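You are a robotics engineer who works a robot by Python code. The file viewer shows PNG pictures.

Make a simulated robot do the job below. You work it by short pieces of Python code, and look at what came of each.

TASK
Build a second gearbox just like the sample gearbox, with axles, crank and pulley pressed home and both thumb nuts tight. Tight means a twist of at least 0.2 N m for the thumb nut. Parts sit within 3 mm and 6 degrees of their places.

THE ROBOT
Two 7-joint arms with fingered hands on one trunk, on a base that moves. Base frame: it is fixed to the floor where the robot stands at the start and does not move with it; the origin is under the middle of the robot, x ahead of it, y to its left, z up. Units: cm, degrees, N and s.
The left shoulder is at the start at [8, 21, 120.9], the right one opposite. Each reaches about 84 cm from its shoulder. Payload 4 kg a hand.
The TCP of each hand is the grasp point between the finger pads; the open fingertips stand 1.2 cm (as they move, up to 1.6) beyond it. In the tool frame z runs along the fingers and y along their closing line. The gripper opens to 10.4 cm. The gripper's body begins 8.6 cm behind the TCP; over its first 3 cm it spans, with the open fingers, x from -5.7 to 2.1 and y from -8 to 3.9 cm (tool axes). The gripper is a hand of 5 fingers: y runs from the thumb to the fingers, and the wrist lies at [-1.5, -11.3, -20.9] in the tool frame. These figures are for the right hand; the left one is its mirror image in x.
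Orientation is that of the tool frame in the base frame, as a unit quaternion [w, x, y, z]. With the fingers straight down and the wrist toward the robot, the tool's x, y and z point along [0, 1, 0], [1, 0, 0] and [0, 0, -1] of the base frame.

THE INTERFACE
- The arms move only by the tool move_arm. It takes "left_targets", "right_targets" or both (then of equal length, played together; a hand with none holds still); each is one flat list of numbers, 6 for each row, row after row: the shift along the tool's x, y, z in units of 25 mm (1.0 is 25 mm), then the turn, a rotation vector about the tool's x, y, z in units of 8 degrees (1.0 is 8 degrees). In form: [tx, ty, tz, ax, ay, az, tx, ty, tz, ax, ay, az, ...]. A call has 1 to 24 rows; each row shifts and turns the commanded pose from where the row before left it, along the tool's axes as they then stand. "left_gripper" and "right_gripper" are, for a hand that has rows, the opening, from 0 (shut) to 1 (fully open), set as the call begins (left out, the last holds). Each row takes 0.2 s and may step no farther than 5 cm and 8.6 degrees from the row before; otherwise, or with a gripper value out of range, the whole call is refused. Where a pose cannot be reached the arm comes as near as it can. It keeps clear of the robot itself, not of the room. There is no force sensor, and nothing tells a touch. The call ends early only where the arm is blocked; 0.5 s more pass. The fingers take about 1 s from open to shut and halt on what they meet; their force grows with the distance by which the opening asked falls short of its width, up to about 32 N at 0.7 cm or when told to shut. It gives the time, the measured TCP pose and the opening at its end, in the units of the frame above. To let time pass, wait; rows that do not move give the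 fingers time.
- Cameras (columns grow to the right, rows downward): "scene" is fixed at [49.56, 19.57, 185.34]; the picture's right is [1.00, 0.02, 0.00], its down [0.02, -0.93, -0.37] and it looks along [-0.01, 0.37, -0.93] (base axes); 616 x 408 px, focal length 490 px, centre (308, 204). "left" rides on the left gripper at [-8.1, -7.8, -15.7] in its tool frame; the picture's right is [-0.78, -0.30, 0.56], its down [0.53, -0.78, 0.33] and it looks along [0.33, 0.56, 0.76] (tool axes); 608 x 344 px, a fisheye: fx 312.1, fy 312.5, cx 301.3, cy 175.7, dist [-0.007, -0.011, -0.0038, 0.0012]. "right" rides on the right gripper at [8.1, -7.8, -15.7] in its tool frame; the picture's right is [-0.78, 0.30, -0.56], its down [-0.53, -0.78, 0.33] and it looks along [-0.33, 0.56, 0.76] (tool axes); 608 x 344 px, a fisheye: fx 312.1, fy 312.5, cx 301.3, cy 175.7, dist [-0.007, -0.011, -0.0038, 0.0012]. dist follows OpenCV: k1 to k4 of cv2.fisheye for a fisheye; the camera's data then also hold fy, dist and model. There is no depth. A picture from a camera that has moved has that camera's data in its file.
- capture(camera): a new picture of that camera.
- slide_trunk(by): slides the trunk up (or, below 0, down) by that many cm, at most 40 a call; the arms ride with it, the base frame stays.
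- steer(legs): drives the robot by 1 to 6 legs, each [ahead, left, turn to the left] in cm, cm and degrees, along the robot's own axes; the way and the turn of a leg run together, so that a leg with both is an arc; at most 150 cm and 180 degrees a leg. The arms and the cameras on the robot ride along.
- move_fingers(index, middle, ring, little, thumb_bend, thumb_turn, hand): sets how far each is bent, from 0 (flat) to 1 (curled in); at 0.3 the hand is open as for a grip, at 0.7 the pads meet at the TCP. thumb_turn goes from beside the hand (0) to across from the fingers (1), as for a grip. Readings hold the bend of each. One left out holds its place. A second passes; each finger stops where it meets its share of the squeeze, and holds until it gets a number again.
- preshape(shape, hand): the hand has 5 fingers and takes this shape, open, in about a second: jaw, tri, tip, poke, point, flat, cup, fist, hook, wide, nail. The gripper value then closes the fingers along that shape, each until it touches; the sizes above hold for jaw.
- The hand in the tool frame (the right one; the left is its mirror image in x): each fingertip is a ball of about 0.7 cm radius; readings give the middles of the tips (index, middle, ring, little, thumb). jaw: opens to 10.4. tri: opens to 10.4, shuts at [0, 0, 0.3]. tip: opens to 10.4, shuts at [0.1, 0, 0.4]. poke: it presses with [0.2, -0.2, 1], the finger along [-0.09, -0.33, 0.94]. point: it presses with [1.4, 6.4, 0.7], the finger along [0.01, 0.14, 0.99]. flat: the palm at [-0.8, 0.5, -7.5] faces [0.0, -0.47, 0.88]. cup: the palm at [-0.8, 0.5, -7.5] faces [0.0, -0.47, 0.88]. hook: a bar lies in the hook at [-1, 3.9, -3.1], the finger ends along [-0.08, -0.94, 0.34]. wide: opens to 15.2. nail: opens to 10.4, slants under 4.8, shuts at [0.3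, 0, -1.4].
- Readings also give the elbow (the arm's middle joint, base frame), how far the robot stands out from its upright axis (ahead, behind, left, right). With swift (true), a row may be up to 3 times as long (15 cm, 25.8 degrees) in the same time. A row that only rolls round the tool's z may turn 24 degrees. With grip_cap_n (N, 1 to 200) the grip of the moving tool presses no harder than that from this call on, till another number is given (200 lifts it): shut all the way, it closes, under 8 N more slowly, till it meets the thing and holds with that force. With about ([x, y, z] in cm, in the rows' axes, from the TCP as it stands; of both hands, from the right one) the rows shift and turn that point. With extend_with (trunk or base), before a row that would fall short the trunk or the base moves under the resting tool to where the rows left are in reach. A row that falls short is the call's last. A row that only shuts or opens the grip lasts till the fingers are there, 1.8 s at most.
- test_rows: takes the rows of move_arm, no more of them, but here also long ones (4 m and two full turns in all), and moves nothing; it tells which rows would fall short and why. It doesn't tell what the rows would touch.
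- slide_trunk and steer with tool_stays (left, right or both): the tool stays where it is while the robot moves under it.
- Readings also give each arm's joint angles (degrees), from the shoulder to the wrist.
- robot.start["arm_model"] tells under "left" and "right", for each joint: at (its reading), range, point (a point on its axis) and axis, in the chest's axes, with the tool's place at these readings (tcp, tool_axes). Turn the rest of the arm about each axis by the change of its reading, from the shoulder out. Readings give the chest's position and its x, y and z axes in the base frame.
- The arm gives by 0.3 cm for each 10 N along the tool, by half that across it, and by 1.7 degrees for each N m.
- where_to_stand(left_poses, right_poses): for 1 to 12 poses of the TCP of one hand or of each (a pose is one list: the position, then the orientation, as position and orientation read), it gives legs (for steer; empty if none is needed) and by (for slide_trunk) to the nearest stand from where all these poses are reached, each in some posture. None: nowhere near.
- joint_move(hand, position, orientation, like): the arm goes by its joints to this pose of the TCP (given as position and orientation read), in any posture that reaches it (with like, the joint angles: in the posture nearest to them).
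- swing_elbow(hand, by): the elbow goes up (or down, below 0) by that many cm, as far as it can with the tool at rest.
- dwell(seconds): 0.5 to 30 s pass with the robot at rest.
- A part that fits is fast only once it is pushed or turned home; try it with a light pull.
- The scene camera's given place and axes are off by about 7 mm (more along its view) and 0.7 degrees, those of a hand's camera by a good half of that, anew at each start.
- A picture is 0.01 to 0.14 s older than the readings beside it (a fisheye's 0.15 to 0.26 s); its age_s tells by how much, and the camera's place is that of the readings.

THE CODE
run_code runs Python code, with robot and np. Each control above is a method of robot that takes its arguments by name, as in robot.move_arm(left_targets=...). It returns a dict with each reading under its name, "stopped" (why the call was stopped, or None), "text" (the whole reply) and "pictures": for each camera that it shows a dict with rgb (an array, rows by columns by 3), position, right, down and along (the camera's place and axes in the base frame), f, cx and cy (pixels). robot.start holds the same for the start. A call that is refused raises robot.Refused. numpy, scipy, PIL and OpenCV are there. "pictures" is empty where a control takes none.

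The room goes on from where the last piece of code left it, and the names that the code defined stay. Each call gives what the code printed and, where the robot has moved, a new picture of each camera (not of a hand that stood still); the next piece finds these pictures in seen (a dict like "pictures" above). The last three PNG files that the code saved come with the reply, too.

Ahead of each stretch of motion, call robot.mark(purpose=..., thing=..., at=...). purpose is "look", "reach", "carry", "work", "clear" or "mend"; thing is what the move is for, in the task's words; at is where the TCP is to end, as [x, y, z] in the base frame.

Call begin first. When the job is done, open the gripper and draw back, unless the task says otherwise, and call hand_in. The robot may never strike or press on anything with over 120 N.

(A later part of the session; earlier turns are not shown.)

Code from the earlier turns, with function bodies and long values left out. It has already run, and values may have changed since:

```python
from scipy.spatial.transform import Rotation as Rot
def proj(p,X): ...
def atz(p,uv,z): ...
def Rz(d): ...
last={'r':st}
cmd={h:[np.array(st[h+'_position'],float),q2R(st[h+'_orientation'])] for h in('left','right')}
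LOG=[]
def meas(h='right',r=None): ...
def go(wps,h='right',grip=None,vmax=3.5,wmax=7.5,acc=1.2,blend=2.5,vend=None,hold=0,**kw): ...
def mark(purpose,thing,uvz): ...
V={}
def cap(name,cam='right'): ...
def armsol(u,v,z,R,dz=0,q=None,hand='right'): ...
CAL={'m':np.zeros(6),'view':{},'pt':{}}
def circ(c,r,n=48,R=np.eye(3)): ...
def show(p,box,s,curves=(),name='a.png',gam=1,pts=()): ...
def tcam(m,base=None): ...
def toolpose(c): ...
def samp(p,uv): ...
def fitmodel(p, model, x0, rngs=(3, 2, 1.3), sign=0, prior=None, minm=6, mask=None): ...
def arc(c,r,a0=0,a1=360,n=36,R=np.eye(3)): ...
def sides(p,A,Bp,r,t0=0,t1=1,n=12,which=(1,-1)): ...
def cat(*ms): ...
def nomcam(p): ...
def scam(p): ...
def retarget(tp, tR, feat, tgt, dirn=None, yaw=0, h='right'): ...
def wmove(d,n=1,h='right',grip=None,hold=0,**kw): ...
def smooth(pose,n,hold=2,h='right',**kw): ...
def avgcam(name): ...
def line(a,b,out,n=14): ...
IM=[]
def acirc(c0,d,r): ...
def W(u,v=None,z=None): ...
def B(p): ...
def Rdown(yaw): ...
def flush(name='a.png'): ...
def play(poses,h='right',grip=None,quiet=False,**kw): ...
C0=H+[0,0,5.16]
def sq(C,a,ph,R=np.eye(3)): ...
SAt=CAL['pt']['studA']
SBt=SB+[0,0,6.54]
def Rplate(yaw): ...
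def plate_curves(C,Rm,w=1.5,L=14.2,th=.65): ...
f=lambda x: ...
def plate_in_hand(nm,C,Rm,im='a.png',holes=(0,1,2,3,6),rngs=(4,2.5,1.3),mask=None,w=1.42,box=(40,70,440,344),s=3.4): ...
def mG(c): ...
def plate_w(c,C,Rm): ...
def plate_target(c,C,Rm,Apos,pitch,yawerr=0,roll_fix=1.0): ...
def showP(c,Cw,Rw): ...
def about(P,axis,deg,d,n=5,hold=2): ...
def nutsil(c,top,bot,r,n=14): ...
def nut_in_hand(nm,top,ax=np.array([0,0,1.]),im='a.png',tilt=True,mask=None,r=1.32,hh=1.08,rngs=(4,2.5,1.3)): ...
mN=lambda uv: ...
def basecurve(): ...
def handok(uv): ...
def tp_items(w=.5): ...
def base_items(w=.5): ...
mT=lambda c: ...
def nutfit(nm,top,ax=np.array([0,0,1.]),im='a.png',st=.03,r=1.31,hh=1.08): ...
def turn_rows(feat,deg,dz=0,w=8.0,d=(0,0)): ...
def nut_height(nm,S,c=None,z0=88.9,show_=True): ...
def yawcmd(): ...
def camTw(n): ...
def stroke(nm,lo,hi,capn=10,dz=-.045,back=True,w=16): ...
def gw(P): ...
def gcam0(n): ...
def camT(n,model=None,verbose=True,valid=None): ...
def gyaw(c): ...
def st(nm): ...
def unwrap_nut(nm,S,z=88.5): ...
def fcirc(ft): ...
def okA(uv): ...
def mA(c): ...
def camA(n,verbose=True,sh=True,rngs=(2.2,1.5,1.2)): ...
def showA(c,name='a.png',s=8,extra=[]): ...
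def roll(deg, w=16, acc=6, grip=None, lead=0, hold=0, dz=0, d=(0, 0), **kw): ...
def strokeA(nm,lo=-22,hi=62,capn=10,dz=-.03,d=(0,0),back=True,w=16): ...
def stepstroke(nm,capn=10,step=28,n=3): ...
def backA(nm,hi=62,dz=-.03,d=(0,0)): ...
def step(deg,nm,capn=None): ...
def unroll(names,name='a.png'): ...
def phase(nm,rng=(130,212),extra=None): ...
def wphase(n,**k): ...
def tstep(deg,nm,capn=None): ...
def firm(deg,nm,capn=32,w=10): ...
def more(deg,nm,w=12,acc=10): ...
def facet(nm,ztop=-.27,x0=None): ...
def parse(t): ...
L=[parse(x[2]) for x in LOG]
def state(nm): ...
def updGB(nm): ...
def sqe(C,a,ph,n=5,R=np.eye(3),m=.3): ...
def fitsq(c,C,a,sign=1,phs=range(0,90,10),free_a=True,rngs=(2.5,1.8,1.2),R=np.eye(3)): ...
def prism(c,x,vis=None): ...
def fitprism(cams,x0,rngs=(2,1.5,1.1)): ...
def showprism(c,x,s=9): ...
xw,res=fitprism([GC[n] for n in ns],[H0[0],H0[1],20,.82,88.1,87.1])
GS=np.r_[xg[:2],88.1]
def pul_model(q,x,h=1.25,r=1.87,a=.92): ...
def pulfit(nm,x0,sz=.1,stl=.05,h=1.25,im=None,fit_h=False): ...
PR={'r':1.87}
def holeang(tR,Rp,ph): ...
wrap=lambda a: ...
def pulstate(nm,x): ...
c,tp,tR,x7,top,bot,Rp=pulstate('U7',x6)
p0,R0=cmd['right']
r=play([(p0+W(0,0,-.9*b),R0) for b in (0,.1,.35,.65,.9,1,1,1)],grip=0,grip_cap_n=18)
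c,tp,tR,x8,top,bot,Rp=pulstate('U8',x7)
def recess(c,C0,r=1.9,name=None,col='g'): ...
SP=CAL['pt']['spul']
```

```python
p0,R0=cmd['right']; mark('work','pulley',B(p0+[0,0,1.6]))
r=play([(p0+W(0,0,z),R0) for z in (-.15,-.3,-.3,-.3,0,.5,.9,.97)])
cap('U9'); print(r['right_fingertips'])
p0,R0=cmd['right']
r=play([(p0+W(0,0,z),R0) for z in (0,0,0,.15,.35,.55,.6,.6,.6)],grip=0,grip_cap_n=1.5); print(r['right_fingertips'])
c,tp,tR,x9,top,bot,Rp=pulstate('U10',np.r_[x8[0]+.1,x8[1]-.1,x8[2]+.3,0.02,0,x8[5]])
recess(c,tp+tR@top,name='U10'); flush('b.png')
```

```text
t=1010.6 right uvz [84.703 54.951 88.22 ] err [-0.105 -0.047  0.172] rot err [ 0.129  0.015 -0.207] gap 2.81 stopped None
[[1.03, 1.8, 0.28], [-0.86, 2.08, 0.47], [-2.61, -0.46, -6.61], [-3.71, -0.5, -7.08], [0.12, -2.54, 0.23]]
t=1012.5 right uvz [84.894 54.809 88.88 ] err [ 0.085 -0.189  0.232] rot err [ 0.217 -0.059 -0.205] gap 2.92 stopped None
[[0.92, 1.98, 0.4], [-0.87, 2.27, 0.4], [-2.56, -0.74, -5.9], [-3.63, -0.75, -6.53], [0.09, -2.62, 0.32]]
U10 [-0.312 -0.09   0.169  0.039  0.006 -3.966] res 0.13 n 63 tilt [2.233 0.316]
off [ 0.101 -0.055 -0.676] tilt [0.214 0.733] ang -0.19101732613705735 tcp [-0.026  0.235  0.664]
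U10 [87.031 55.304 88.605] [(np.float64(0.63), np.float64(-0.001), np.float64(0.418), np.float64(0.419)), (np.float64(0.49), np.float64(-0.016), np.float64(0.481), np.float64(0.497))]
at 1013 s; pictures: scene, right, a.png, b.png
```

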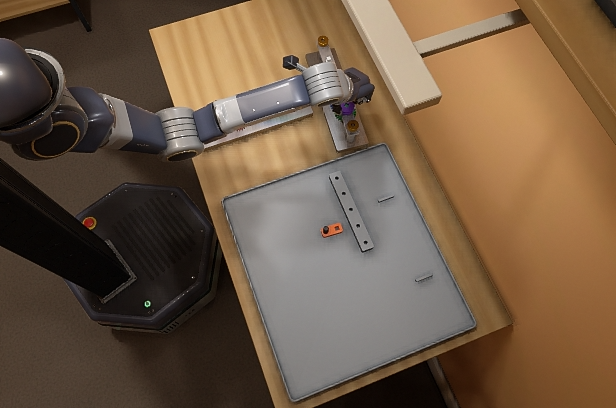

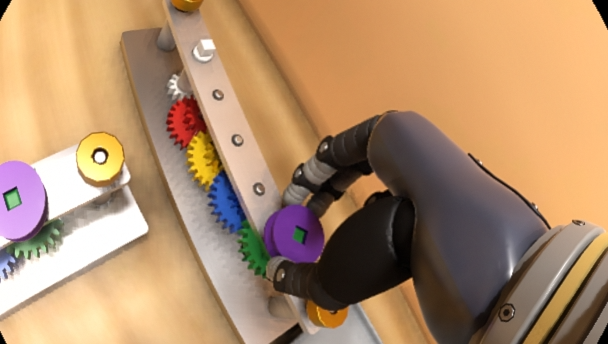

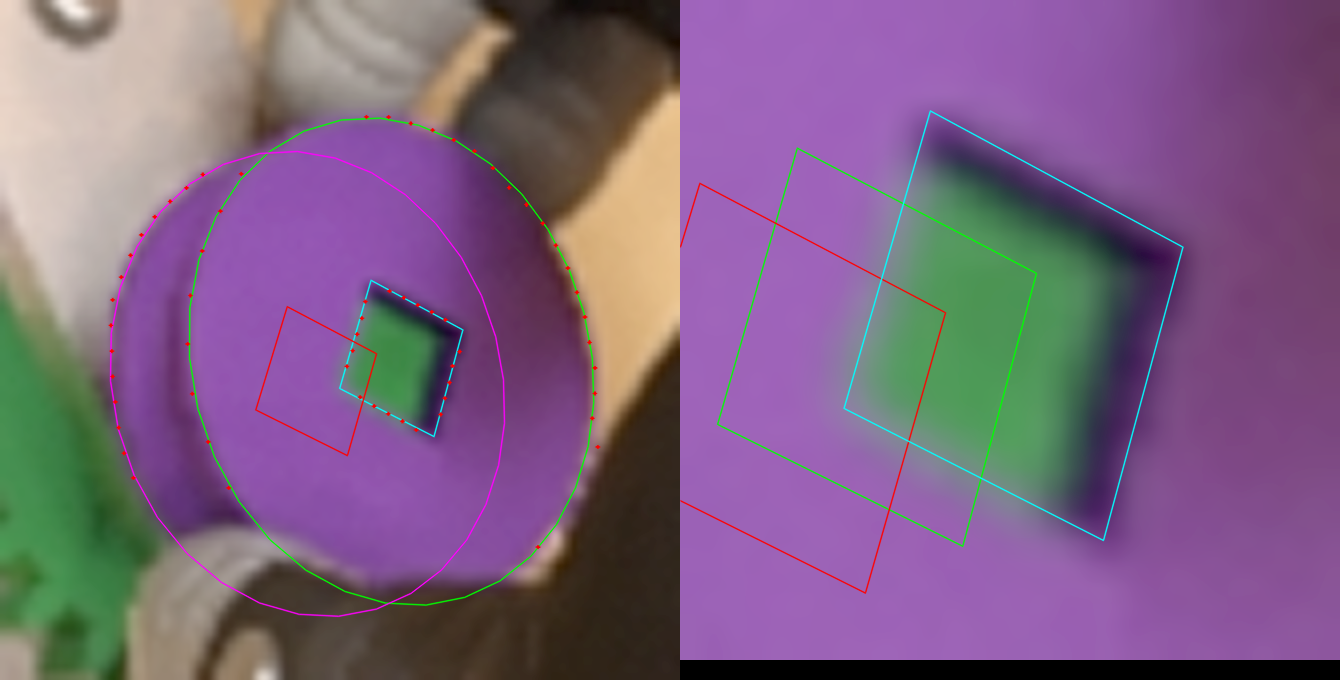

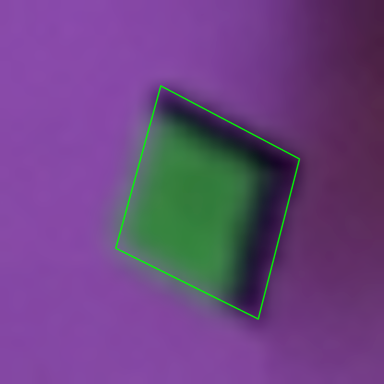

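```python
p0,R0=cmd['right']; mark('work','pulley',B(p0-[0,0,.7]))
r=play([(p0+W(0,0,z),R0) for z in (-.2,-.5,-.7,-.7)]); 
p=B(cmd['right'][0]); mark('clear','pulley',p+[0,0,3])
r=wmove((0,0,0),1,grip=.48,grip_cap_n=8,quiet=True); cap('U11')
r=go([(p[0],p[1],p[2]+2.8)],vmax=1.3,acc=.6,hold=2); cap('U12')
for n in ('U11','U12'):
    c=camT(n,verbose=False); tp,tR=toolpose(c); t0=tR.T@(np.r_[GS[:2],88.3]-tp)
    x,t_,b_,Rp=pulfit(n,[*t0,0,0,-4],h=PR['h'],sz=.1,stl=.005)
    T_=tp+tR@t_; d=T_-c['position']; k=((GS[:2]-c['position'][:2])@d[:2])/(d[:2]@d[:2]); print('top',B(T_),'on axis',B(c['position']+k*d))
    recess(c,T_,name=n)
flush()
```

```text
t=1013.4 right uvz [84.753 54.834 88.35 ] err [-0.056 -0.164  0.402] rot err [ 0.231 -0.22  -0.203] gap 2.92 stopped None
t=1016.0 right uvz [84.733 54.68  90.84 ] err [-0.075 -0.318  0.092] rot err [ 0.217 -0.059 -0.205] gap 4.93 stopped None
U11 [-0.242 -0.14  -0.108  0.035  0.    -2.241] res 0.10 n 62 tilt [2.032 0.006]
top [86.971 55.334 88.323] on axis [86.919 55.344 88.393]
U11 [86.982 55.332 88.323] [(np.float64(0.62), np.float64(-0.012), np.float64(0.388), np.float64(0.4)), (np.float64(0.51), np.float64(0.013), np.float64(0.494), np.float64(0.481))]
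U12 [-0.047 -0.155  2.611  0.001 -0.    -4.461] res 0.11 n 62 tilt [ 0.067 -0.019]
top [86.963 55.354 88.285] on axis [86.923 55.362 88.349]
U12 [86.979 55.34  88.285] [(np.float64(0.53), np.float64(-0.01), np.float64(0.436), np.float64(0.446)), (np.float64(0.43), np.float64(-0.024), np.float64(0.55), np.float64(0.573))]
at 1016 s; pictures: scene, right
```

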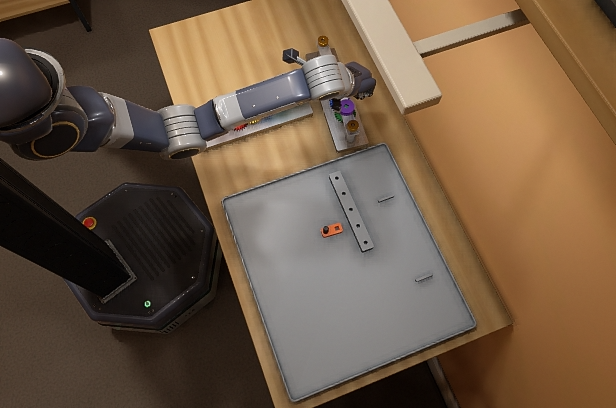

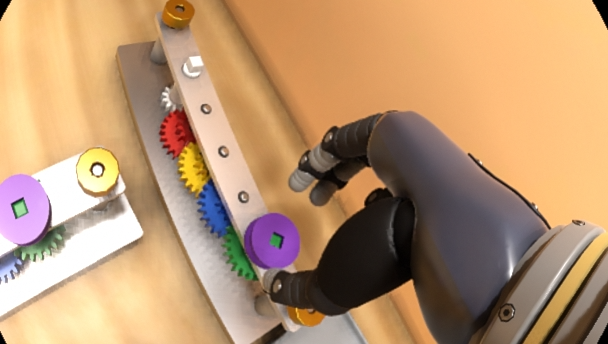

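```python
IM.clear()
s=CAL['sc_last']; K=CAL['pt']['crk']; Kn=CAL['pt']['knob']
u,v=proj(s,K)[0]; IM.append(show(s,(u-24,v-16,u+14,v+16),20,[],None))
s2=scam(seen['scene']); IM.append(show(s2,(205,100,243,132),20,[],None)); flush('a.png')
best=[]
for n,p in V.items():
    try:
        if p['rgb'].shape[1]!=608: continue
        c=nomcam(p); d=K-c['position']; uv=proj(c,K)[0]
        if d@c['along']>0 and 20<uv[0]<260 and 20<uv[1]<320 and abs(p['tcp'][0][2]-85)<12: best.append((round(np.linalg.norm(d),1),n,uv.round()))
    except Exception as ex: pass
best.sort(key=lambda t:t[0]); print(best[:20])
WS=gw(np.r_[xw[:2],88.15]); w_=B(WS); print(w_)
q=np.array([-16,50,24,45,-10,-56,-14.])
for yw in (20,40,60,70,80,90): q,e,pts=armsol(w_[0],w_[1],88.4,Rdown(yw),q=q); print('h0',yw,q.round(0),'%.2f'%e)
q=np.array([-16,50,24,45,-10,-56,-14.])
for yw in (0,-20,-40,-50,-60,-80,-100): q,e,pts=armsol(w_[0],w_[1],88.4,Rdown(yw),q=q); print('h0',yw,q.round(0),'%.2f'%e)
q=np.array([30,40,30,70,0,-60,-30.])
for yw in (0,30,60,75,86): q,e,pts=armsol(72,29.6,81.7,Rdown(yw),q=q); print('tray',yw,q.round(0),'%.2f'%e)
q=np.array([30,40,30,70,0,-60,-30.])
for yw in (-30,-60,-94): q,e,pts=armsol(72,29.6,81.7,Rdown(yw),q=q); print('tray',yw,q.round(0),'%.2f'%e)
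```

```text
[(np.float64(18.7), 'I3', array([ 26., 249.])), (np.float64(19.4), 'I1', array([ 31., 242.])), (np.float64(20.3), 'g1c', array([169., 259.])), (np.float64(20.4), 'g1', array([165., 256.])), (np.float64(20.4), 'g1o', array([168., 261.])), (np.float64(20.4), 'g1t', array([168., 261.])), (np.float64(20.4), 'g1p', array([168., 262.])), (np.float64(21.3), 'k4', array([221., 292.])), (np.float64(21.4), 'k2', array([226., 292.])), (np.float64(21.4), 'k3', array([221., 292.])), (np.float64(23.3), 'k1', array([211., 294.])), (np.float64(24.9), 'l1', array([259., 314.])), (np.float64(24.9), 'P6', array([246.,  21.])), (np.float64(25.1), 'g1l', array([156., 267.])), (np.float64(25.4), 'P1o', array([245.,  30.])), (np.float64(25.4), 'P1', array([243.,  30.])), (np.float64(25.4), 'P2', array([243.,  29.])), (np.float64(25.8), 'P3', array([239.,  36.])), (np.float64(26.2), 'P4', array([236.,  41.])), (np.float64(26.4), 'P7', array([232.,  44.]))]
[85.971 68.935 88.15 ]
h0 20 [-15.  44.  26.  57. -13. -60.  -9.] 0.00
h0 40 [-10.  46.  26.  52.   2. -64. -35.] 0.00
h0 60 [ -4.  52.  26.  42.  11. -70. -59.] 0.00
h0 70 [ -1.  56.  25.  34.  14. -72. -70.] 0.00
h0 80 [  2.  62.  24.  23.  15. -74. -80.] 0.00
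h0 90 [  7.  71.  24.   4.  15. -71. -91.] 0.04
h0 0 [-19.  44.  26.  55. -30. -61.  20.] 0.00
h0 -20 [-21.  48.  24.  48. -44. -67.  48.] 0.00
h0 -40 [-20.  56.  22.  33. -53. -75.  73.] 0.00
h0 -50 [-18.  62.  21.  22. -56. -78.  86.] 0.00
h0 -60 [-15.  71.  20.   4. -57. -80. 102.] 0.10
h0 -80 [-15.  72.  22.   4. -56. -86. 117.] 2.55
h0 -100 [-13.  73.  26.   4. -52. -91. 132.] 4.77
tray 0 [ 27.  15.  30.  84.  16. -67. -41.] 0.00
tray 30 [ 37.  24.  27.  72.  25. -83. -75.] 0.00
tray 60 [  45.   35.   21.   55.   24.  -97. -101.] 0.00
tray 75 [  48.   41.   17.   46.   23. -101. -113.] 0.00
tray 86 [  49.   45.   13.   38.   22. -103. -122.] 0.00
tray -30 [ 17.  10.  28.  88.  -8. -60.   4.] 0.00
tray -60 [ 10.  14.  27.  83. -32. -69.  46.] 0.00
tray -94 [  8.  26.  28.  70. -48. -86.  79.] 0.00
at 1016 s; pictures: a.png
```

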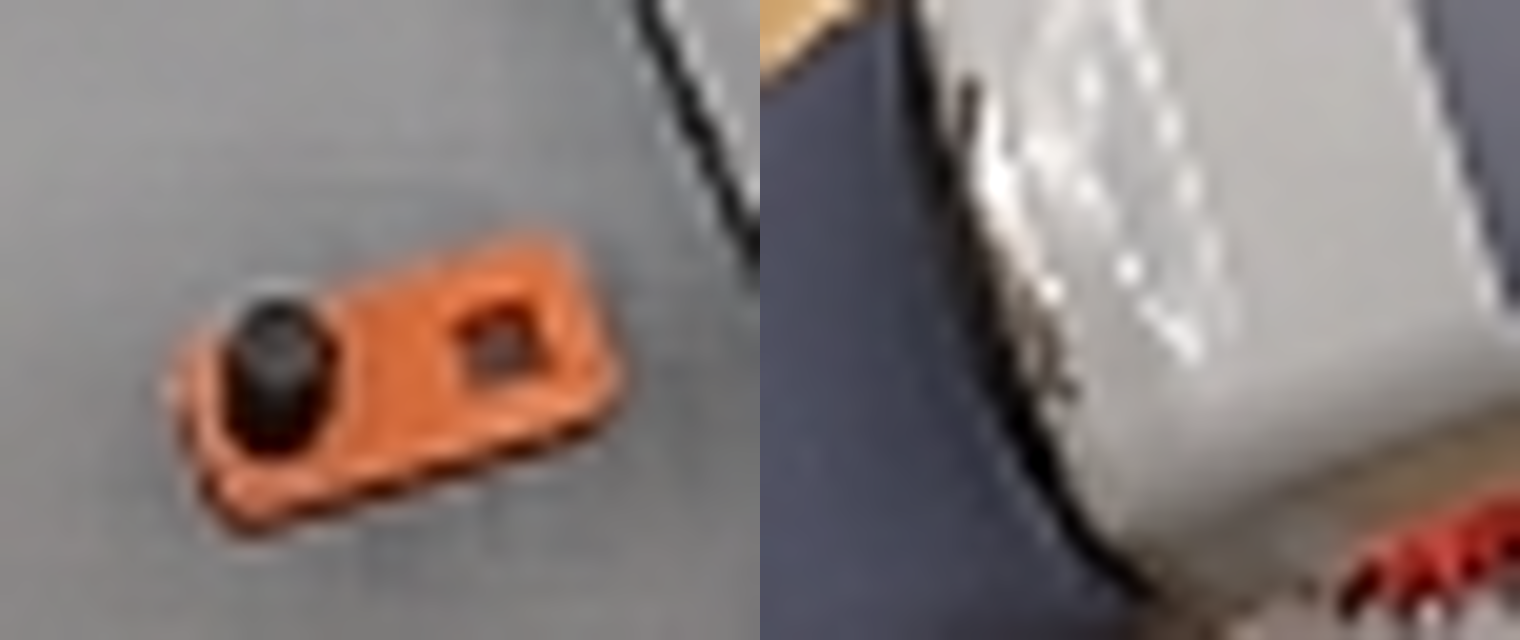

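```python
for n in ('g1','I3','k2','P6'):
    c=avgcam(n); u,v=proj(c,(K+Kn)/2)[0]; IM.append(show(c,(max(u-55,0),max(v-50,0),max(u-55,0)+105,max(v-50,0)+95),4,[circ(K,.45),circ(Kn,.55)],None,gam=.9))
flush('a.png')
# sample crank
SC=W(56.65,63.4,88.3); best=[]
for n,p in V.items():
    try:
        if p['rgb'].shape[1]!=608: continue
        c=nomcam(p); d=SC-c['position']; uv=proj(c,SC)[0]
        if d@c['along']>0 and 20<uv[0]<580 and 20<uv[1]<320 and (uv[0]<260 or uv[1]<100): best.append((round(np.linalg.norm(d),1),n,uv.round()))
    except Exception as ex: pass
best.sort(key=lambda t:t[0]); print(best[:10])
s=scam(V['sc']) if 'sc' in V else None; print([k for k,p in V.items() if p['rgb'].shape[1]==616])
for b in best[:3]:
    c=avgcam(b[1]); u,v=proj(c,SC)[0]; IM.append(show(c,(max(u-45,0),max(v-45,0),max(u-45,0)+90,max(v-45,0)+90),5,[],None))
s=scam(robot.start['pictures']['scene']); u,v=proj(s,SC)[0]; IM.append(show(s,(u-15,v-15,u+15,v+15),15,[],None)); print(u,v)
flush('b.png')
```

```text
[(np.float64(27.3), 'w2', array([ 36., 283.]))]
['sc', 's']
219.2379913959438 111.96780279304478
at 1016 s; pictures: a.png, b.png
```

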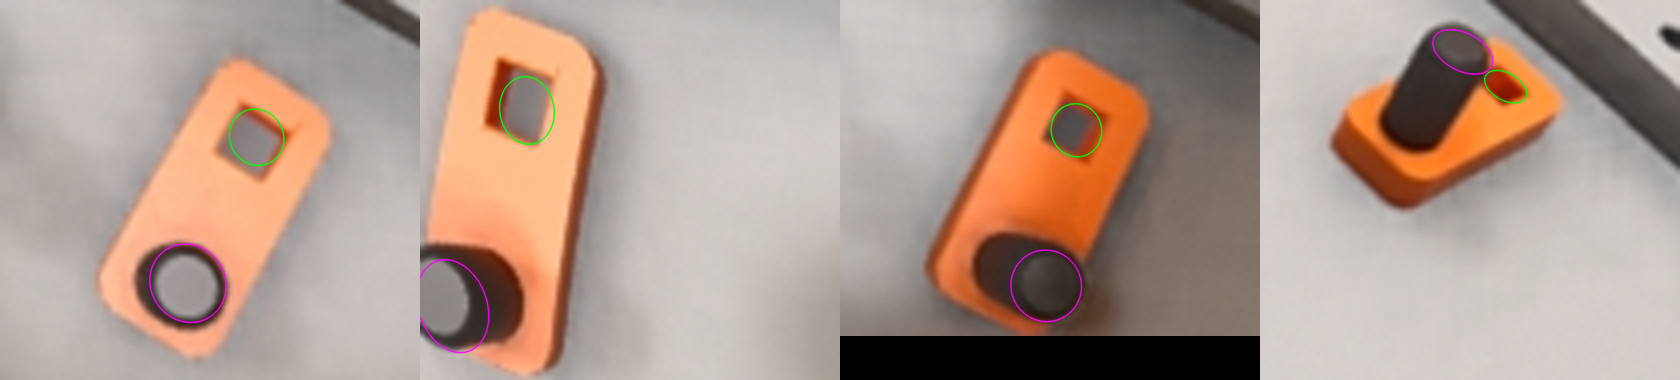

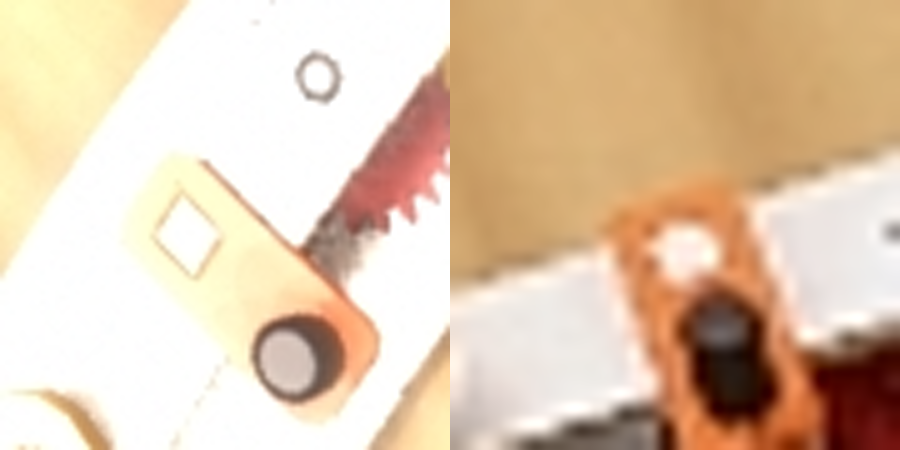

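```python
def crank_model(c,C,R,g,knob=True,n=6,sel=None):
    # crank frame: origin hole centre on top face, x toward knob, z up. g=(half width, short end, long end, thickness, knob x, knob r, knob h)
    hw,e0,e1,th,kx,kr,kh=g; P=lambda x,y,z=0:C+R@np.array([x,y,z]); X,Y,Z=R.T
    it=[]; cp=R.T@(c['position']-C)
    for sgn in (1,-1):
        it.append(line(P(-e0+.5,sgn*hw),P(e1-.5,sgn*hw),sgn*Y,12))
        if cp[1]*sgn>hw+1.5: it.append(line(P(-e0+.5,sgn*hw,-th),P(e1-.5,sgn*hw,-th),sgn*Y-Z,12))
    it.append(line(P(-e0,-hw+.5),P(-e0,hw-.5),-X,5)); it.append(line(P(e1,-hw+.5),P(e1,hw-.5),X,5))
    if cp[0]>e1+1.5: it.append(line(P(e1,-hw+.5,-th),P(e1,hw-.5,-th),X-Z,5))
    if cp[0]<-e0-1.5: it.append(line(P(-e0,-hw+.5,-th),P(-e0,hw-.5,-th),-X-Z,5))
    it.append(sqe(C,.92,0,4,R))
    if knob:
        a=np.degrees(np.arctan2(cp[1],cp[0]-kx))
        it.append(arc(P(kx,0,0),kr,a-80,a+80,8,R)); it.append(arc(P(kx,0,kh),kr-.03,a+100,a+260,8,R)); it.append(sides(c,P(kx,0,0),P(kx,0,kh),kr,.2,.8,4))
    return cat(*it)
def crank_curves(C,R,g):
    hw,e0,e1,th,kx,kr,kh=g; P=lambda x,y,z=0:C+R@np.array([x,y,z])
    rc=lambda z:np.array([P(x,y,z) for x,y in [(-e0,-hw),(e1,-hw),(e1,hw),(-e0,hw),(-e0,-hw)]])
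    return [rc(0),rc(-th),sq(C,.92,0,R),acirc(P(kx,0,kh),R[:,2],kr),acirc(P(kx,0,0),R[:,2],kr),sq(P(0,0,-th),.92,0,R)]
CG=np.array([1.0,1.05,3.6,1.0,2.7,.6,2.1]); out=[]
for n in ('g1','k2','k1','P6','I3'):
    c=avgcam(n); x0=np.r_[K[:2],22+176.3,CG]
    x,e,res=fitmodel(c,lambda x:crank_model(c,np.r_[x[:2],81.5],Rz(x[2]),x[3:]),x0,rngs=(4,3,2,1.3),prior=lambda x:(x[3:]-CG)/.08)
    print(n,B(np.r_[x[:2],81.5]),'%.1f'%(x[2]-22),x[3:],'%.2f'%res); out.append(x)
    u,v=proj(c,(K+Kn)/2)[0]; IM.append(show(c,(max(u-45,0),max(v-50,0),max(u-45,0)+85,max(v-50,0)+95),4,crank_curves(np.r_[x[:2],81.5],Rz(x[2]),x[3:]),None,gam=.9,pts=e))
flush('a.png')
c=avgcam('w2'); C0=atz(c,(proj(c,SC)[0]+0)*0+np.array([max(proj(c,SC)[0][0]-45,0)+188/5,proj(c,SC)[0][1]-45+236/5]),88.1); K0=atz(c,np.array([max(proj(c,SC)[0][0]-45,0)+287/5,proj(c,SC)[0][1]-45+361/5]),90.2)
d=B(K0-C0); print(B(C0),d,np.degrees(np.arctan2(d[1],d[0])), [B(CAL['pt'][k]) for k in ('s1','s3','snut','spul')])
```

```text
g1 [72.557 29.578 81.5  ] 176.5 [1.077 1.07  3.552 1.    2.673 0.623 2.099] 0.08
k2 [72.69  29.568 81.5  ] 176.6 [1.108 1.096 3.59  0.776 2.691 0.624 1.993] 0.08
k1 [72.657 29.764 81.5  ] 176.1 [1.083 1.084 3.561 0.82  2.658 0.609 2.088] 0.11
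P6 [72.613 29.677 81.5  ] 176.6 [1.102 1.16  3.611 0.829 2.679 0.608 2.112] 0.11
Traceback (most recent call last):
  File "code399", line 23, in <module>
    x,e,res=fitmodel(c,lambda x:crank_model(c,np.r_[x[:2],81.5],Rz(x[2]),x[3:]),x0,rngs=(4,3,2,1.3),prior=lambda x:(x[3:]-CG)/.08)
            ~~~~~~~~^^^^^^^^^^^^^^^^^^^^^^^^^^^^^^^^^^^^^^^^^^^^^^^^^^^^^^^^^^^^^^^^^^^^^^^^^^^^^^^^^^^^^^^^^^^^^^^^^^^^^^^^^^^^^^
  File "code28", line 26, in fitmodel
    s=least_squares(f,x,loss='cauchy',f_scale=.4); x=s.x
  File "code28", line 24, in f
    r=(((proj(p,model(x)[0])-e)*n).sum(1))[ok]
         ~~~~~~~~~~~~~~~~~~~^~
ValueError: operands could not be broadcast together with shapes (91,2) (86,2)
at 1016 s; pictures: none, as the robot has not moved
```

```python
IM.clear()
for n in ('P1o','P4','P5o','P5','P7'):
    if n in V: print(n,V[n]['tips'][0],V[n]['tips'][4],V[n]['tips'][1],B(V[n]['tcp'][0]))
for n in ('P5o','P7'): IM.append(show(V[n],(220,140,400,330),4,[],None,gam=.9))
flush('a.png')
c=avgcam('w2'); u,v=proj(c,SC)[0]; o=np.array([int(max(u-45,0)),int(v-45)])
C0=atz(c,o+np.array([188,236])/5,88.1); K0=atz(c,o+np.array([287,361])/5,90.2)
d=B(K0-C0); print(B(C0),d,np.degrees(np.arctan2(d[1],d[0])), [B(CAL['pt'][k]) for k in ('s1','s3','snut','spul')])
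print(B(SAt-SBt),np.degrees(np.arctan2(B(SAt-SBt)[1],B(SAt-SBt)[0])))
for i,o in enumerate(L):
    if o['shape']=='nail' and LOG[i][0]=='right': print(i,o['time_s'],B(o['right_position']),o['right_finger_gap'],o['right_fingertips'][0],o['right_fingertips'][4])
```

```text
P1o [0.96, 2.96, 0.37] [-0.05, -3.08, 0.29] [-0.82, 2.99, 0.46] [62.65  17.506 81.58 ]
P4 [0.04, 2.68, -1.26] [0.09, -2.79, -1.49] [-0.9, -0.38, -4.68] [62.618 17.562 82.89 ]
P5o [0.04, 2.68, -1.26] [0.09, -2.79, -1.49] [-0.9, -0.38, -4.68] [62.491 17.246 79.9  ]
P5 [0.36, 1.88, -1.38] [0.18, -1.95, -1.45] [-0.9, -0.45, -5.2] [62.471 17.438 79.74 ]
P7 [0.26, 1.9, -1.41] [0.34, -2.06, -1.49] [-0.88, -0.31, -5.94] [62.456 17.347 83.39 ]
[56.555 63.288 88.1  ] [ 0.022 -2.679  2.1  ] -89.53432010142836 [array([60.225, 63.383, 86.883]), array([67.449, 63.41 , 86.882]), array([76.391, 63.472, 88.575]), array([71.049, 63.416, 88.427])]
[-0.149 25.03  -0.001] 90.34192922943214
25 53.3 [87.001 54.098 84.09 ] 1.9 [ 0.29  1.6  -1.41] [ 0.18 -1.72 -1.59]
26 55.1 [87.221 53.308 81.39 ] 1.9 [ 0.32  1.73 -1.44] [ 0.26 -1.68 -1.48]
27 55.6 [87.273 53.33  81.24 ] 1.94 [ 0.32  1.73 -1.44] [ 0.26 -1.68 -1.48]
28 56.9 [87.288 53.314 81.27 ] 0.44 [ 0.43  0.72 -1.36] [ 0.35 -1.13 -1.49]
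29 58.6 [87.158 53.312 83.22 ] 0.0 [ 0.34  0.41 -1.37] [ 0.23 -0.83 -1.42]
30 59.9 [86.974 52.966 85.17 ] 3.16 [ 0.15  2.35 -1.41] [ 0.2  -2.46 -1.48]
264 445.8 [89.286 21.207 81.78 ] 2.53 [ 0.22  1.94 -1.4 ] [ 0.19 -2.05 -1.51]
265 447.7 [89.296 21.419 81.46 ] 2.53 [ 0.22  1.94 -1.4 ] [ 0.19 -2.05 -1.51]
266 449.0 [89.149 21.295 79.83 ] 2.53 [ 0.21  1.89 -1.4 ] [ 0.19 -2.05 -1.51]
267 449.7 [89.255 21.317 79.64 ] 2.44 [ 0.21  1.89 -1.4 ] [ 0.19 -2.05 -1.51]
268 450.3 [89.251 21.308 79.6  ] 2.49 [ 0.21  1.89 -1.4 ] [ 0.19 -2.05 -1.51]
269 450.8 [89.229 21.36  79.61 ] 2.53 [ 0.21  1.89 -1.4 ] [ 0.19 -2.05 -1.51]
270 452.4 [89.316 21.443 79.73 ] 1.1 [ 0.27  1.16 -1.39] [ 0.26 -1.38 -1.62]
271 453.3 [89.327 21.417 80.72 ] 1.02 [ 0.27  1.16 -1.39] [ 0.34 -1.28 -1.55]
272 458.2 [86.805 62.396 87.34 ] 0.98 [ 0.42  1.11 -1.39] [ 0.35 -1.39 -1.5 ]
273 459.2 [87.111 62.38  86.31 ] 0.98 [ 0.42  1.11 -1.39] [ 0.35 -1.39 -1.5 ]
274 460.6 [87.257 62.288 85.29 ] 0.99 [ 0.42  1.11 -1.39] [ 0.35 -1.39 -1.5 ]
275 461.7 [87.224 62.367 83.05 ] 0.98 [ 0.42  1.11 -1.39] [ 0.35 -1.39 -1.5 ]
276 463.2 [87.23  62.461 83.23 ] 2.49 [ 0.2   1.89 -1.46] [ 0.19 -2.11 -1.51]
277 464.9 [87.042 62.181 88.91 ] 2.49 [ 0.2   1.89 -1.46] [ 0.19 -2.11 -1.51]
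381 644.2 [62.618 17.562 82.89 ] 4.1 [ 0.04  2.68 -1.26] [ 0.09 -2.79 -1.49]
382 645.8 [62.491 17.246 79.9  ] 4.1 [ 0.04  2.68 -1.26] [ 0.09 -2.79 -1.49]
383 646.3 [62.486 17.421 79.73 ] 4.1 [ 0.09  2.69 -1.37] [ 0.09 -2.79 -1.49]
384 648.0 [62.471 17.438 79.74 ] 2.34 [ 0.36  1.88 -1.38] [ 0.18 -1.95 -1.45]
385 649.4 [62.623 17.387 80.75 ] 2.29 [ 0.26  1.9  -1.41] [ 0.34 -2.06 -1.49]
386 651.0 [62.456 17.347 83.39 ] 2.29 [ 0.26  1.9  -1.41] [ 0.34 -2.06 -1.49]
387 657.0 [86.806 57.542 90.53 ] 2.3 [ 0.26  1.9  -1.41] [ 0.34 -2.06 -1.49]
388 658.5 [86.975 62.338 88.89 ] 2.3 [ 0.26  1.9  -1.41] [ 0.34 -2.06 -1.49]
389 660.8 [86.919 62.652 88.1  ] 2.24 [ 0.26  1.95 -1.26] [ 0.22 -1.93 -1.5 ]
390 662.2 [87.045 62.59  87.44 ] 2.24 [ 0.26  1.95 -1.26] [ 0.22 -1.93 -1.5 ]
391 663.9 [86.834 62.708 86.87 ] 2.24 [ 0.26  1.95 -1.26] [ 0.22 -1.93 -1.5 ]
392 665.8 [87.049 62.707 87.11 ] 2.24 [ 0.26  1.95 -1.26] [ 0.22 -1.93 -1.5 ]
393 667.9 [86.882 62.721 85.57 ] 2.23 [ 0.26  1.95 -1.26] [ 0.22 -1.93 -1.5 ]
394 668.4 [86.895 62.726 85.56 ] 2.21 [ 0.13  1.79 -1.27] [ 0.22 -1.93 -1.5 ]
395 669.9 [86.882 62.721 85.49 ] 4.11 [ 0.12  2.88 -1.32] [ 0.09 -2.79 -1.41]
396 671.3 [86.956 62.637 89.44 ] 4.14 [ 0.12  2.88 -1.32] [ 0.2  -2.79 -1.49]
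397 674.0 [66.773 41.994 85.23 ] 4.14 [ 0.12  2.88 -1.32] [ 0.2  -2.79 -1.49]
at 1016 s; pictures: a.png
```

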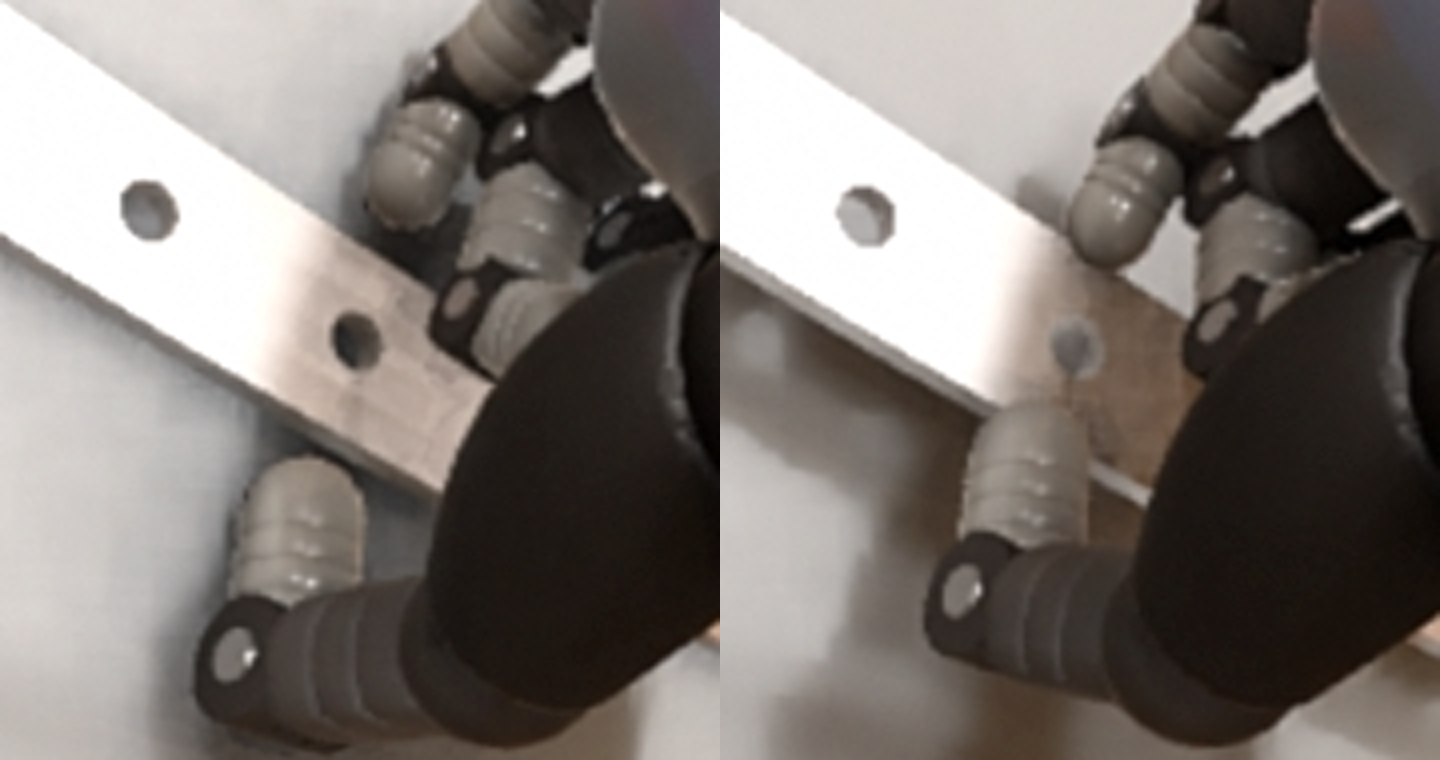

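```python
print(B(CAL['pt']['r0']),B(CAL['pt']['r4']))
KC=W(72.63,29.64,81.3); KA=176.5; CG=np.array([1.105,1.1,3.6,.8,2.69,.62,2.1])
fK=np.array([-0.03,-.06,-1.6]); RK=Rdown(KA-90)
e=B(KC-RK@fK)+[0,.1,2.3]; print(e)
mark('reach','crank',e)
r=robot.preshape(shape='nail',hand='right'); last['r']=r
r=go([(82,48,91.5,45),(74,33,87.5,82),(e[0],e[1],e[2]+2,KA-90),(*e,KA-90)],grip=.31,grip_cap_n=8,blend=2.5,vend=.3,hold=2)
print(r['right_fingertips'],r['right_joint angles'])
cap('K0'); c=avgcam('K0')
def crank_model(c,C,R,g,knob=True,cp=None):
    hw,e0,e1,th,kx,kr,kh=g; P=lambda x,y,z=0:C+R@np.array([x,y,z]); X,Y,Z=R.T
    it=[]; cp=R.T@(c['position']-C) if cp is None else cp
    for sgn in (1,-1):
        it.append(line(P(-e0+.5,sgn*hw),P(e1-.5,sgn*hw),sgn*Y,12))
        if cp[1]*sgn>hw+1.5: it.append(line(P(-e0+.5,sgn*hw,-th),P(e1-.5,sgn*hw,-th),sgn*Y-Z,12))
    it.append(line(P(-e0,-hw+.5),P(-e0,hw-.5),-X,5)); it.append(line(P(e1,-hw+.5),P(e1,hw-.5),X,5))
    if cp[0]>e1+1.5: it.append(line(P(e1,-hw+.5,-th),P(e1,hw-.5,-th),X-Z,5))
    it.append(sqe(C,.92,0,4,R))
    if knob:
        a=np.degrees(np.arctan2(cp[1],cp[0]-kx))
        it.append(arc(P(kx,0,0),kr,a-80,a+80,8,R)); it.append(arc(P(kx,0,kh),kr-.03,a+100,a+260,8,R)); it.append(sides(c,P(kx,0,0),P(kx,0,kh),kr,.2,.8,4))
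    return cat(*it)
cp=Rz(22+KA).T@(c['position']-KC)
x,e,res=fitmodel(c,lambda x:crank_model(c,np.r_[x[:2],81.3],Rz(x[2]),x[3:],cp=cp),np.r_[KC[:2],22+KA,CG],rngs=(5,3,2,1.3),prior=lambda x:(x[3:]-CG)/.02)
print(B(np.r_[x[:2],81.3]),x[2]-22,x[3:],res); u,v=proj(c,KC)[0]
show(c,(u-75,v-65,u+45,v+45),8,crank_curves(np.r_[x[:2],81.3],Rz(x[2]),x[3:]),'a.png',gam=.9,pts=e);
```

```text
[77.106 40.792 82.065] [77.21  23.983 82.065]
[72.604 29.802 82.   ]
t=1020.9 right uvz [72.519 29.707 82.01 ] err [-0.085 -0.095  0.01 ] rot err [-0.051 -0.224  0.029] gap 3.19 stopped None
[[0.21, 2.32, -1.44], [-0.95, -0.37, -4.7], [-2.58, -0.65, -5.59], [-3.62, -0.83, -6.29], [0.08, -2.34, -1.49]] [46.5, 47.2, 19.5, 36.7, 16.4, -103.6, -123.6]
[72.662 29.568 81.3  ] 176.13726095598705 [1.116 1.105 3.606 0.802 2.692 0.623 2.1  ] 0.11951497689446161
at 1021 s; pictures: scene, right, a.png
```

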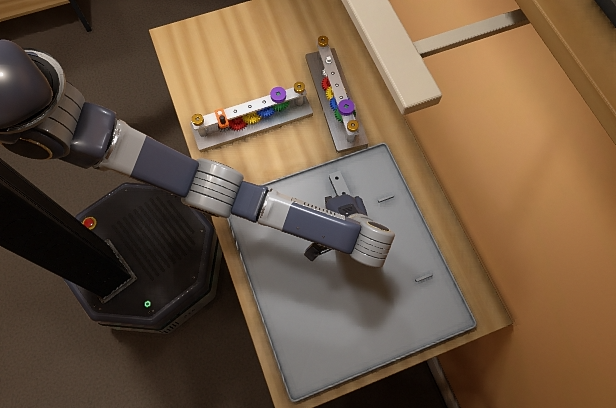

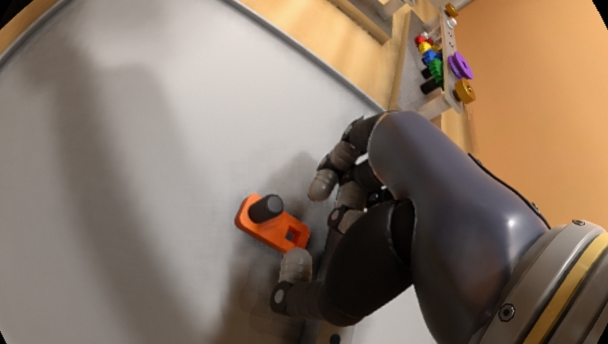

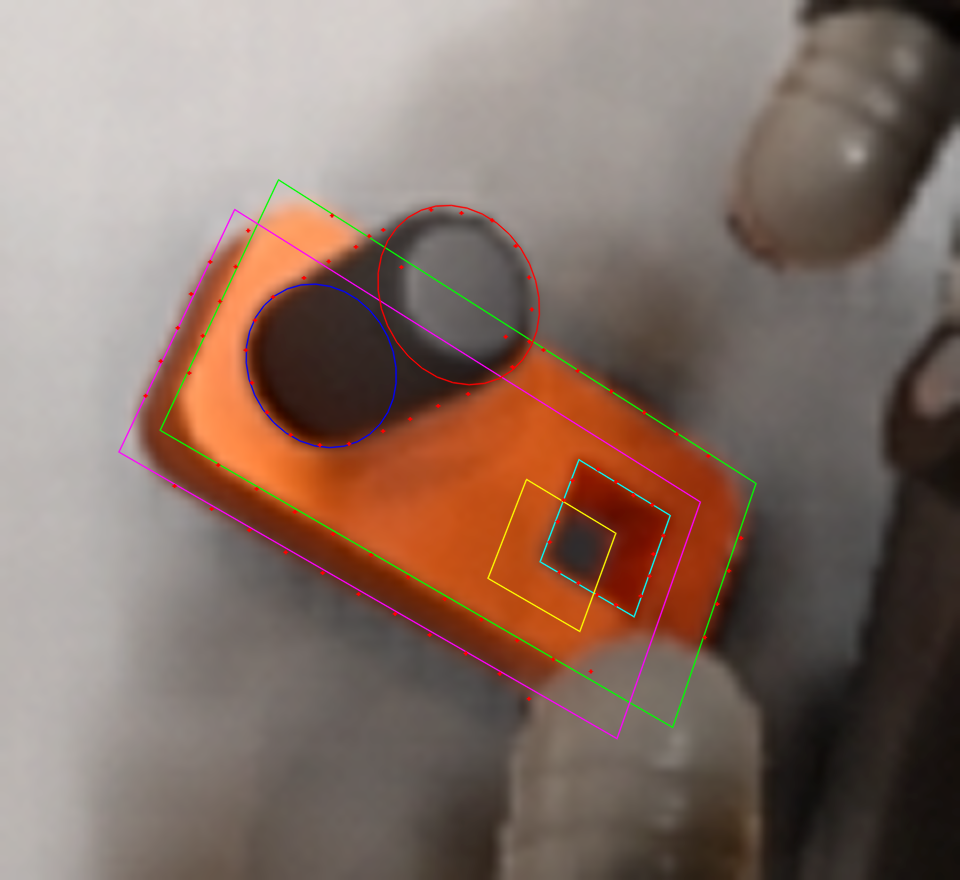

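```python
KC=np.r_[x[:2],81.3]; KA=x[2]-22; CG=x[3:].copy(); tp,tR=toolpose(c)
d=B(tR[:,0]); dy=KA-np.degrees(np.arctan2(d[1],d[0])); print(dy)
pz=retarget(tp,tR,np.array([-.03,-.06,-1.6]),KC,np.array([0,0,1.]),dy)
mark('reach','crank',B(pz[0])); r=smooth(pz,6,hold=1); cap('K1')
c=avgcam('K1'); tp,tR=toolpose(c); t0=tR.T@(KC-tp); print('hole in tool',t0)
if np.linalg.norm(t0[:2]-[-.03,-.06])<.3 and meas()[0][2]<79.82:
    r=wmove((0,0,0),1,grip=0,grip_cap_n=7); print(r['right_fingertips']); cap('K2')
    mark('carry','crank',B(cmd['right'][0])+[0,0,2.2])
    p0,R0=cmd['right']; r=play([(p0+[0,0,z],R0) for z in (.4,1.1,1.8,2.2,2.2,2.2)]); print(r['right_fingertips']); cap('K3')
    for n in ('K1','K2','K3'):
        q=tcam(CAL['m'],V[n]); Rk=np.diag([1,-1,-1.]); IM.append(show(q,(235,165,345,275),5,crank_curves(t0,Rk,CG),None,gam=.8))
    flush()
```

```text
-0.34352678100813705
t=1022.6 right uvz [72.692 29.734 79.86 ] err [0.043 0.013 0.131] rot err [ 0.119  0.094 -0.325] gap 3.19 stopped None
hole in tool [ 0.031 -0.16  -1.406]
at 1023 s; pictures: scene, right
```

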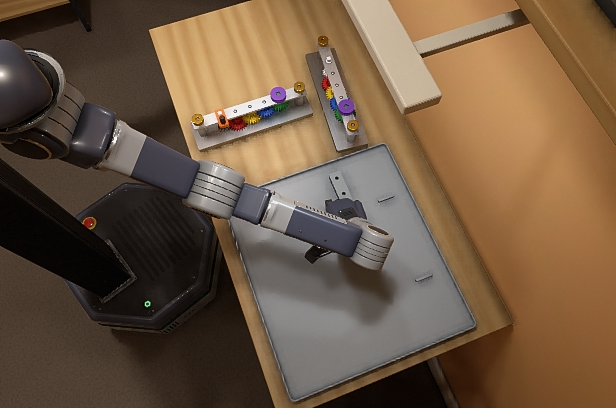

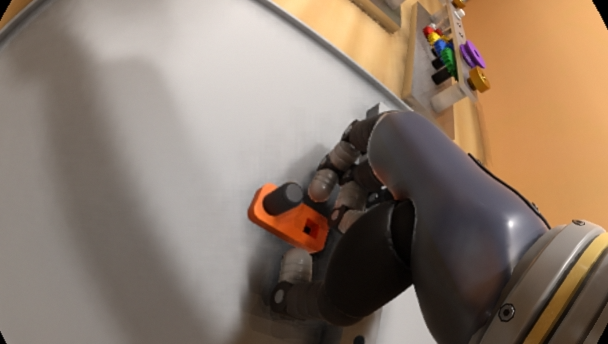

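```python
p0,R0=cmd['right']; p1=p0+R0@np.array([.04,-.08,0])-[0,0,.15]; mark('reach','crank',B(p1))
r=play([(p1,R0)])
r=wmove((0,0,0),1,grip=0,grip_cap_n=7); print(r['right_fingertips']); cap('K2')
mark('carry','crank',B(cmd['right'][0])+[0,0,2.4])
p0,R0=cmd['right']; r=play([(p0+[0,0,z],R0) for z in (.4,1.1,1.9,2.4,2.4)]); print(r['right_fingertips']); cap('K3')
t0=np.array([0,-.08,-1.57]); Rk0=np.diag([1,-1,-1.])
for n in ('K1','K2','K3'):
    q=tcam(CAL['m'],V[n]); IM.append(show(q,(235,165,345,275),5,crank_curves(t0,Rk0,CG),None,gam=.8))
flush()
```

```text
t=1023.1 right uvz [72.506 29.648 79.82 ] err [-0.098  0.004  0.241] rot err [ 0.119  0.094 -0.325] gap 3.2 stopped None
t=1023.8 right uvz [72.51  29.657 79.85 ] err [-0.094  0.013  0.271] rot err [ 0.119  0.094 -0.325] gap 2.02 stopped None
[[0.33, 1.59, -1.29], [-0.95, -0.37, -4.7], [-2.58, -0.65, -5.59], [-3.62, -0.83, -6.29], [0.24, -1.88, -1.44]]
t=1025.2 right uvz [72.584 29.627 81.94 ] err [-0.02  -0.017 -0.039] rot err [ 0.119  0.094 -0.325] gap 1.68 stopped None
[[0.39, 1.53, -1.23], [-0.84, -0.37, -5.76], [-2.54, -0.54, -6.49], [-3.63, -0.6, -7.05], [0.33, -1.67, -1.5]]
at 1025 s; pictures: scene, right, a.png
```

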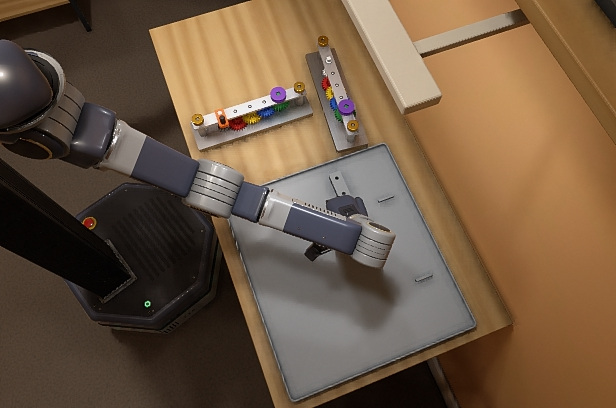

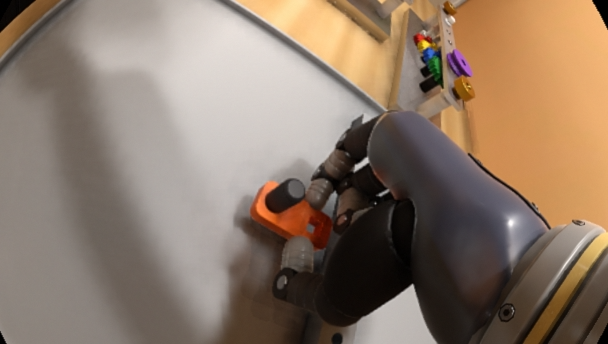

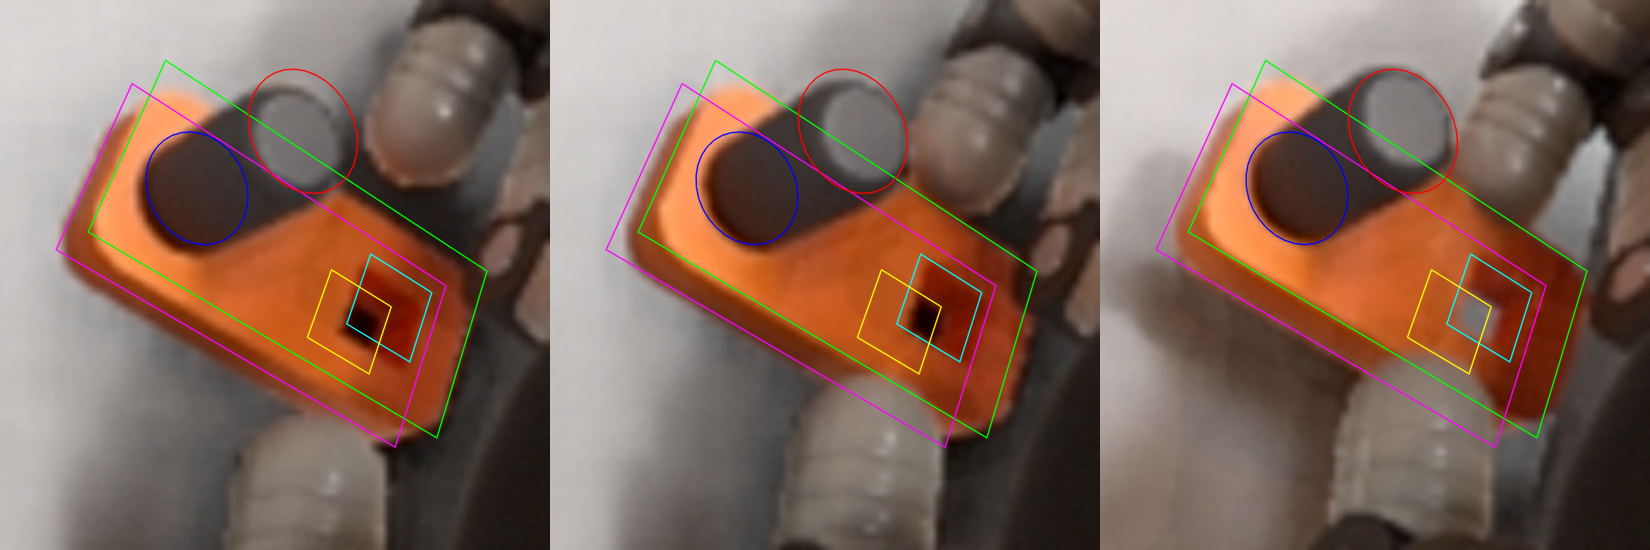

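```python
def crankfit(nm,x0,sz=.15,stl=4.,show_=True):
    q=tcam(CAL['m'],V[nm]); x0=np.array(x0,float)
    pose=lambda x:(x[:3],Rot.from_rotvec(np.radians(x[3:6])).as_matrix()@Rk0)
    C,R=pose(x0); cp=R.T@(q['position']-C)
    kt=lambda x:proj(q,np.array([pose(x)[0]+pose(x)[1]@np.array([CG[4],0,h]) for h in np.linspace(0,CG[6],8)]))
    A,_=crank_model(q,C,R,CG,cp=cp); isk=np.arange(len(A))>=len(A)-24; K_=kt(x0)
    def m(uv):
        thumb=(uv[:,1]>233)&(uv[:,0]>280)&(uv[:,0]<315)&((uv[:,1]>240)|(np.abs(uv[:,0]-298)<11))
        idx=np.linalg.norm(uv-[319,196],axis=1)<13
        behind=(np.linalg.norm(uv[:,None]-K_[None],axis=2).min(1)<13)&~isk
        return ~(thumb|idx|behind|(uv[:,0]>333))
    x,e,res=fitmodel(q,lambda x:crank_model(q,*pose(x),CG,cp=cp),x0,rngs=(3.5,2.5,1.6,1.1),mask=m,prior=lambda x:np.r_[(x[2]-x0[2])/sz,(x[3:6]-x0[3:6])/stl])
    C,R=pose(x); print(nm,x,'res %.2f n %d'%(res,len(e)))
    if show_: IM.append(show(q,(240,165,345,265),7,crank_curves(C,R,CG),None,gam=.8,pts=e))
    return x,C,R
xk1,_,_=crankfit('K1',[.03,-.16,-1.43,0,0,0]); xk,Ck,Rk=crankfit('K3',[-.05,-.02,-1.5,0,0,0]); flush()
```

```text
K1 [ 0.002 -0.196 -1.499 -0.024 -0.742 -0.191] res 0.12 n 74
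K3 [-0.016 -0.133 -1.718  1.295 -2.042  0.962] res 0.19 n 73
at 1025 s; pictures: a.png
```

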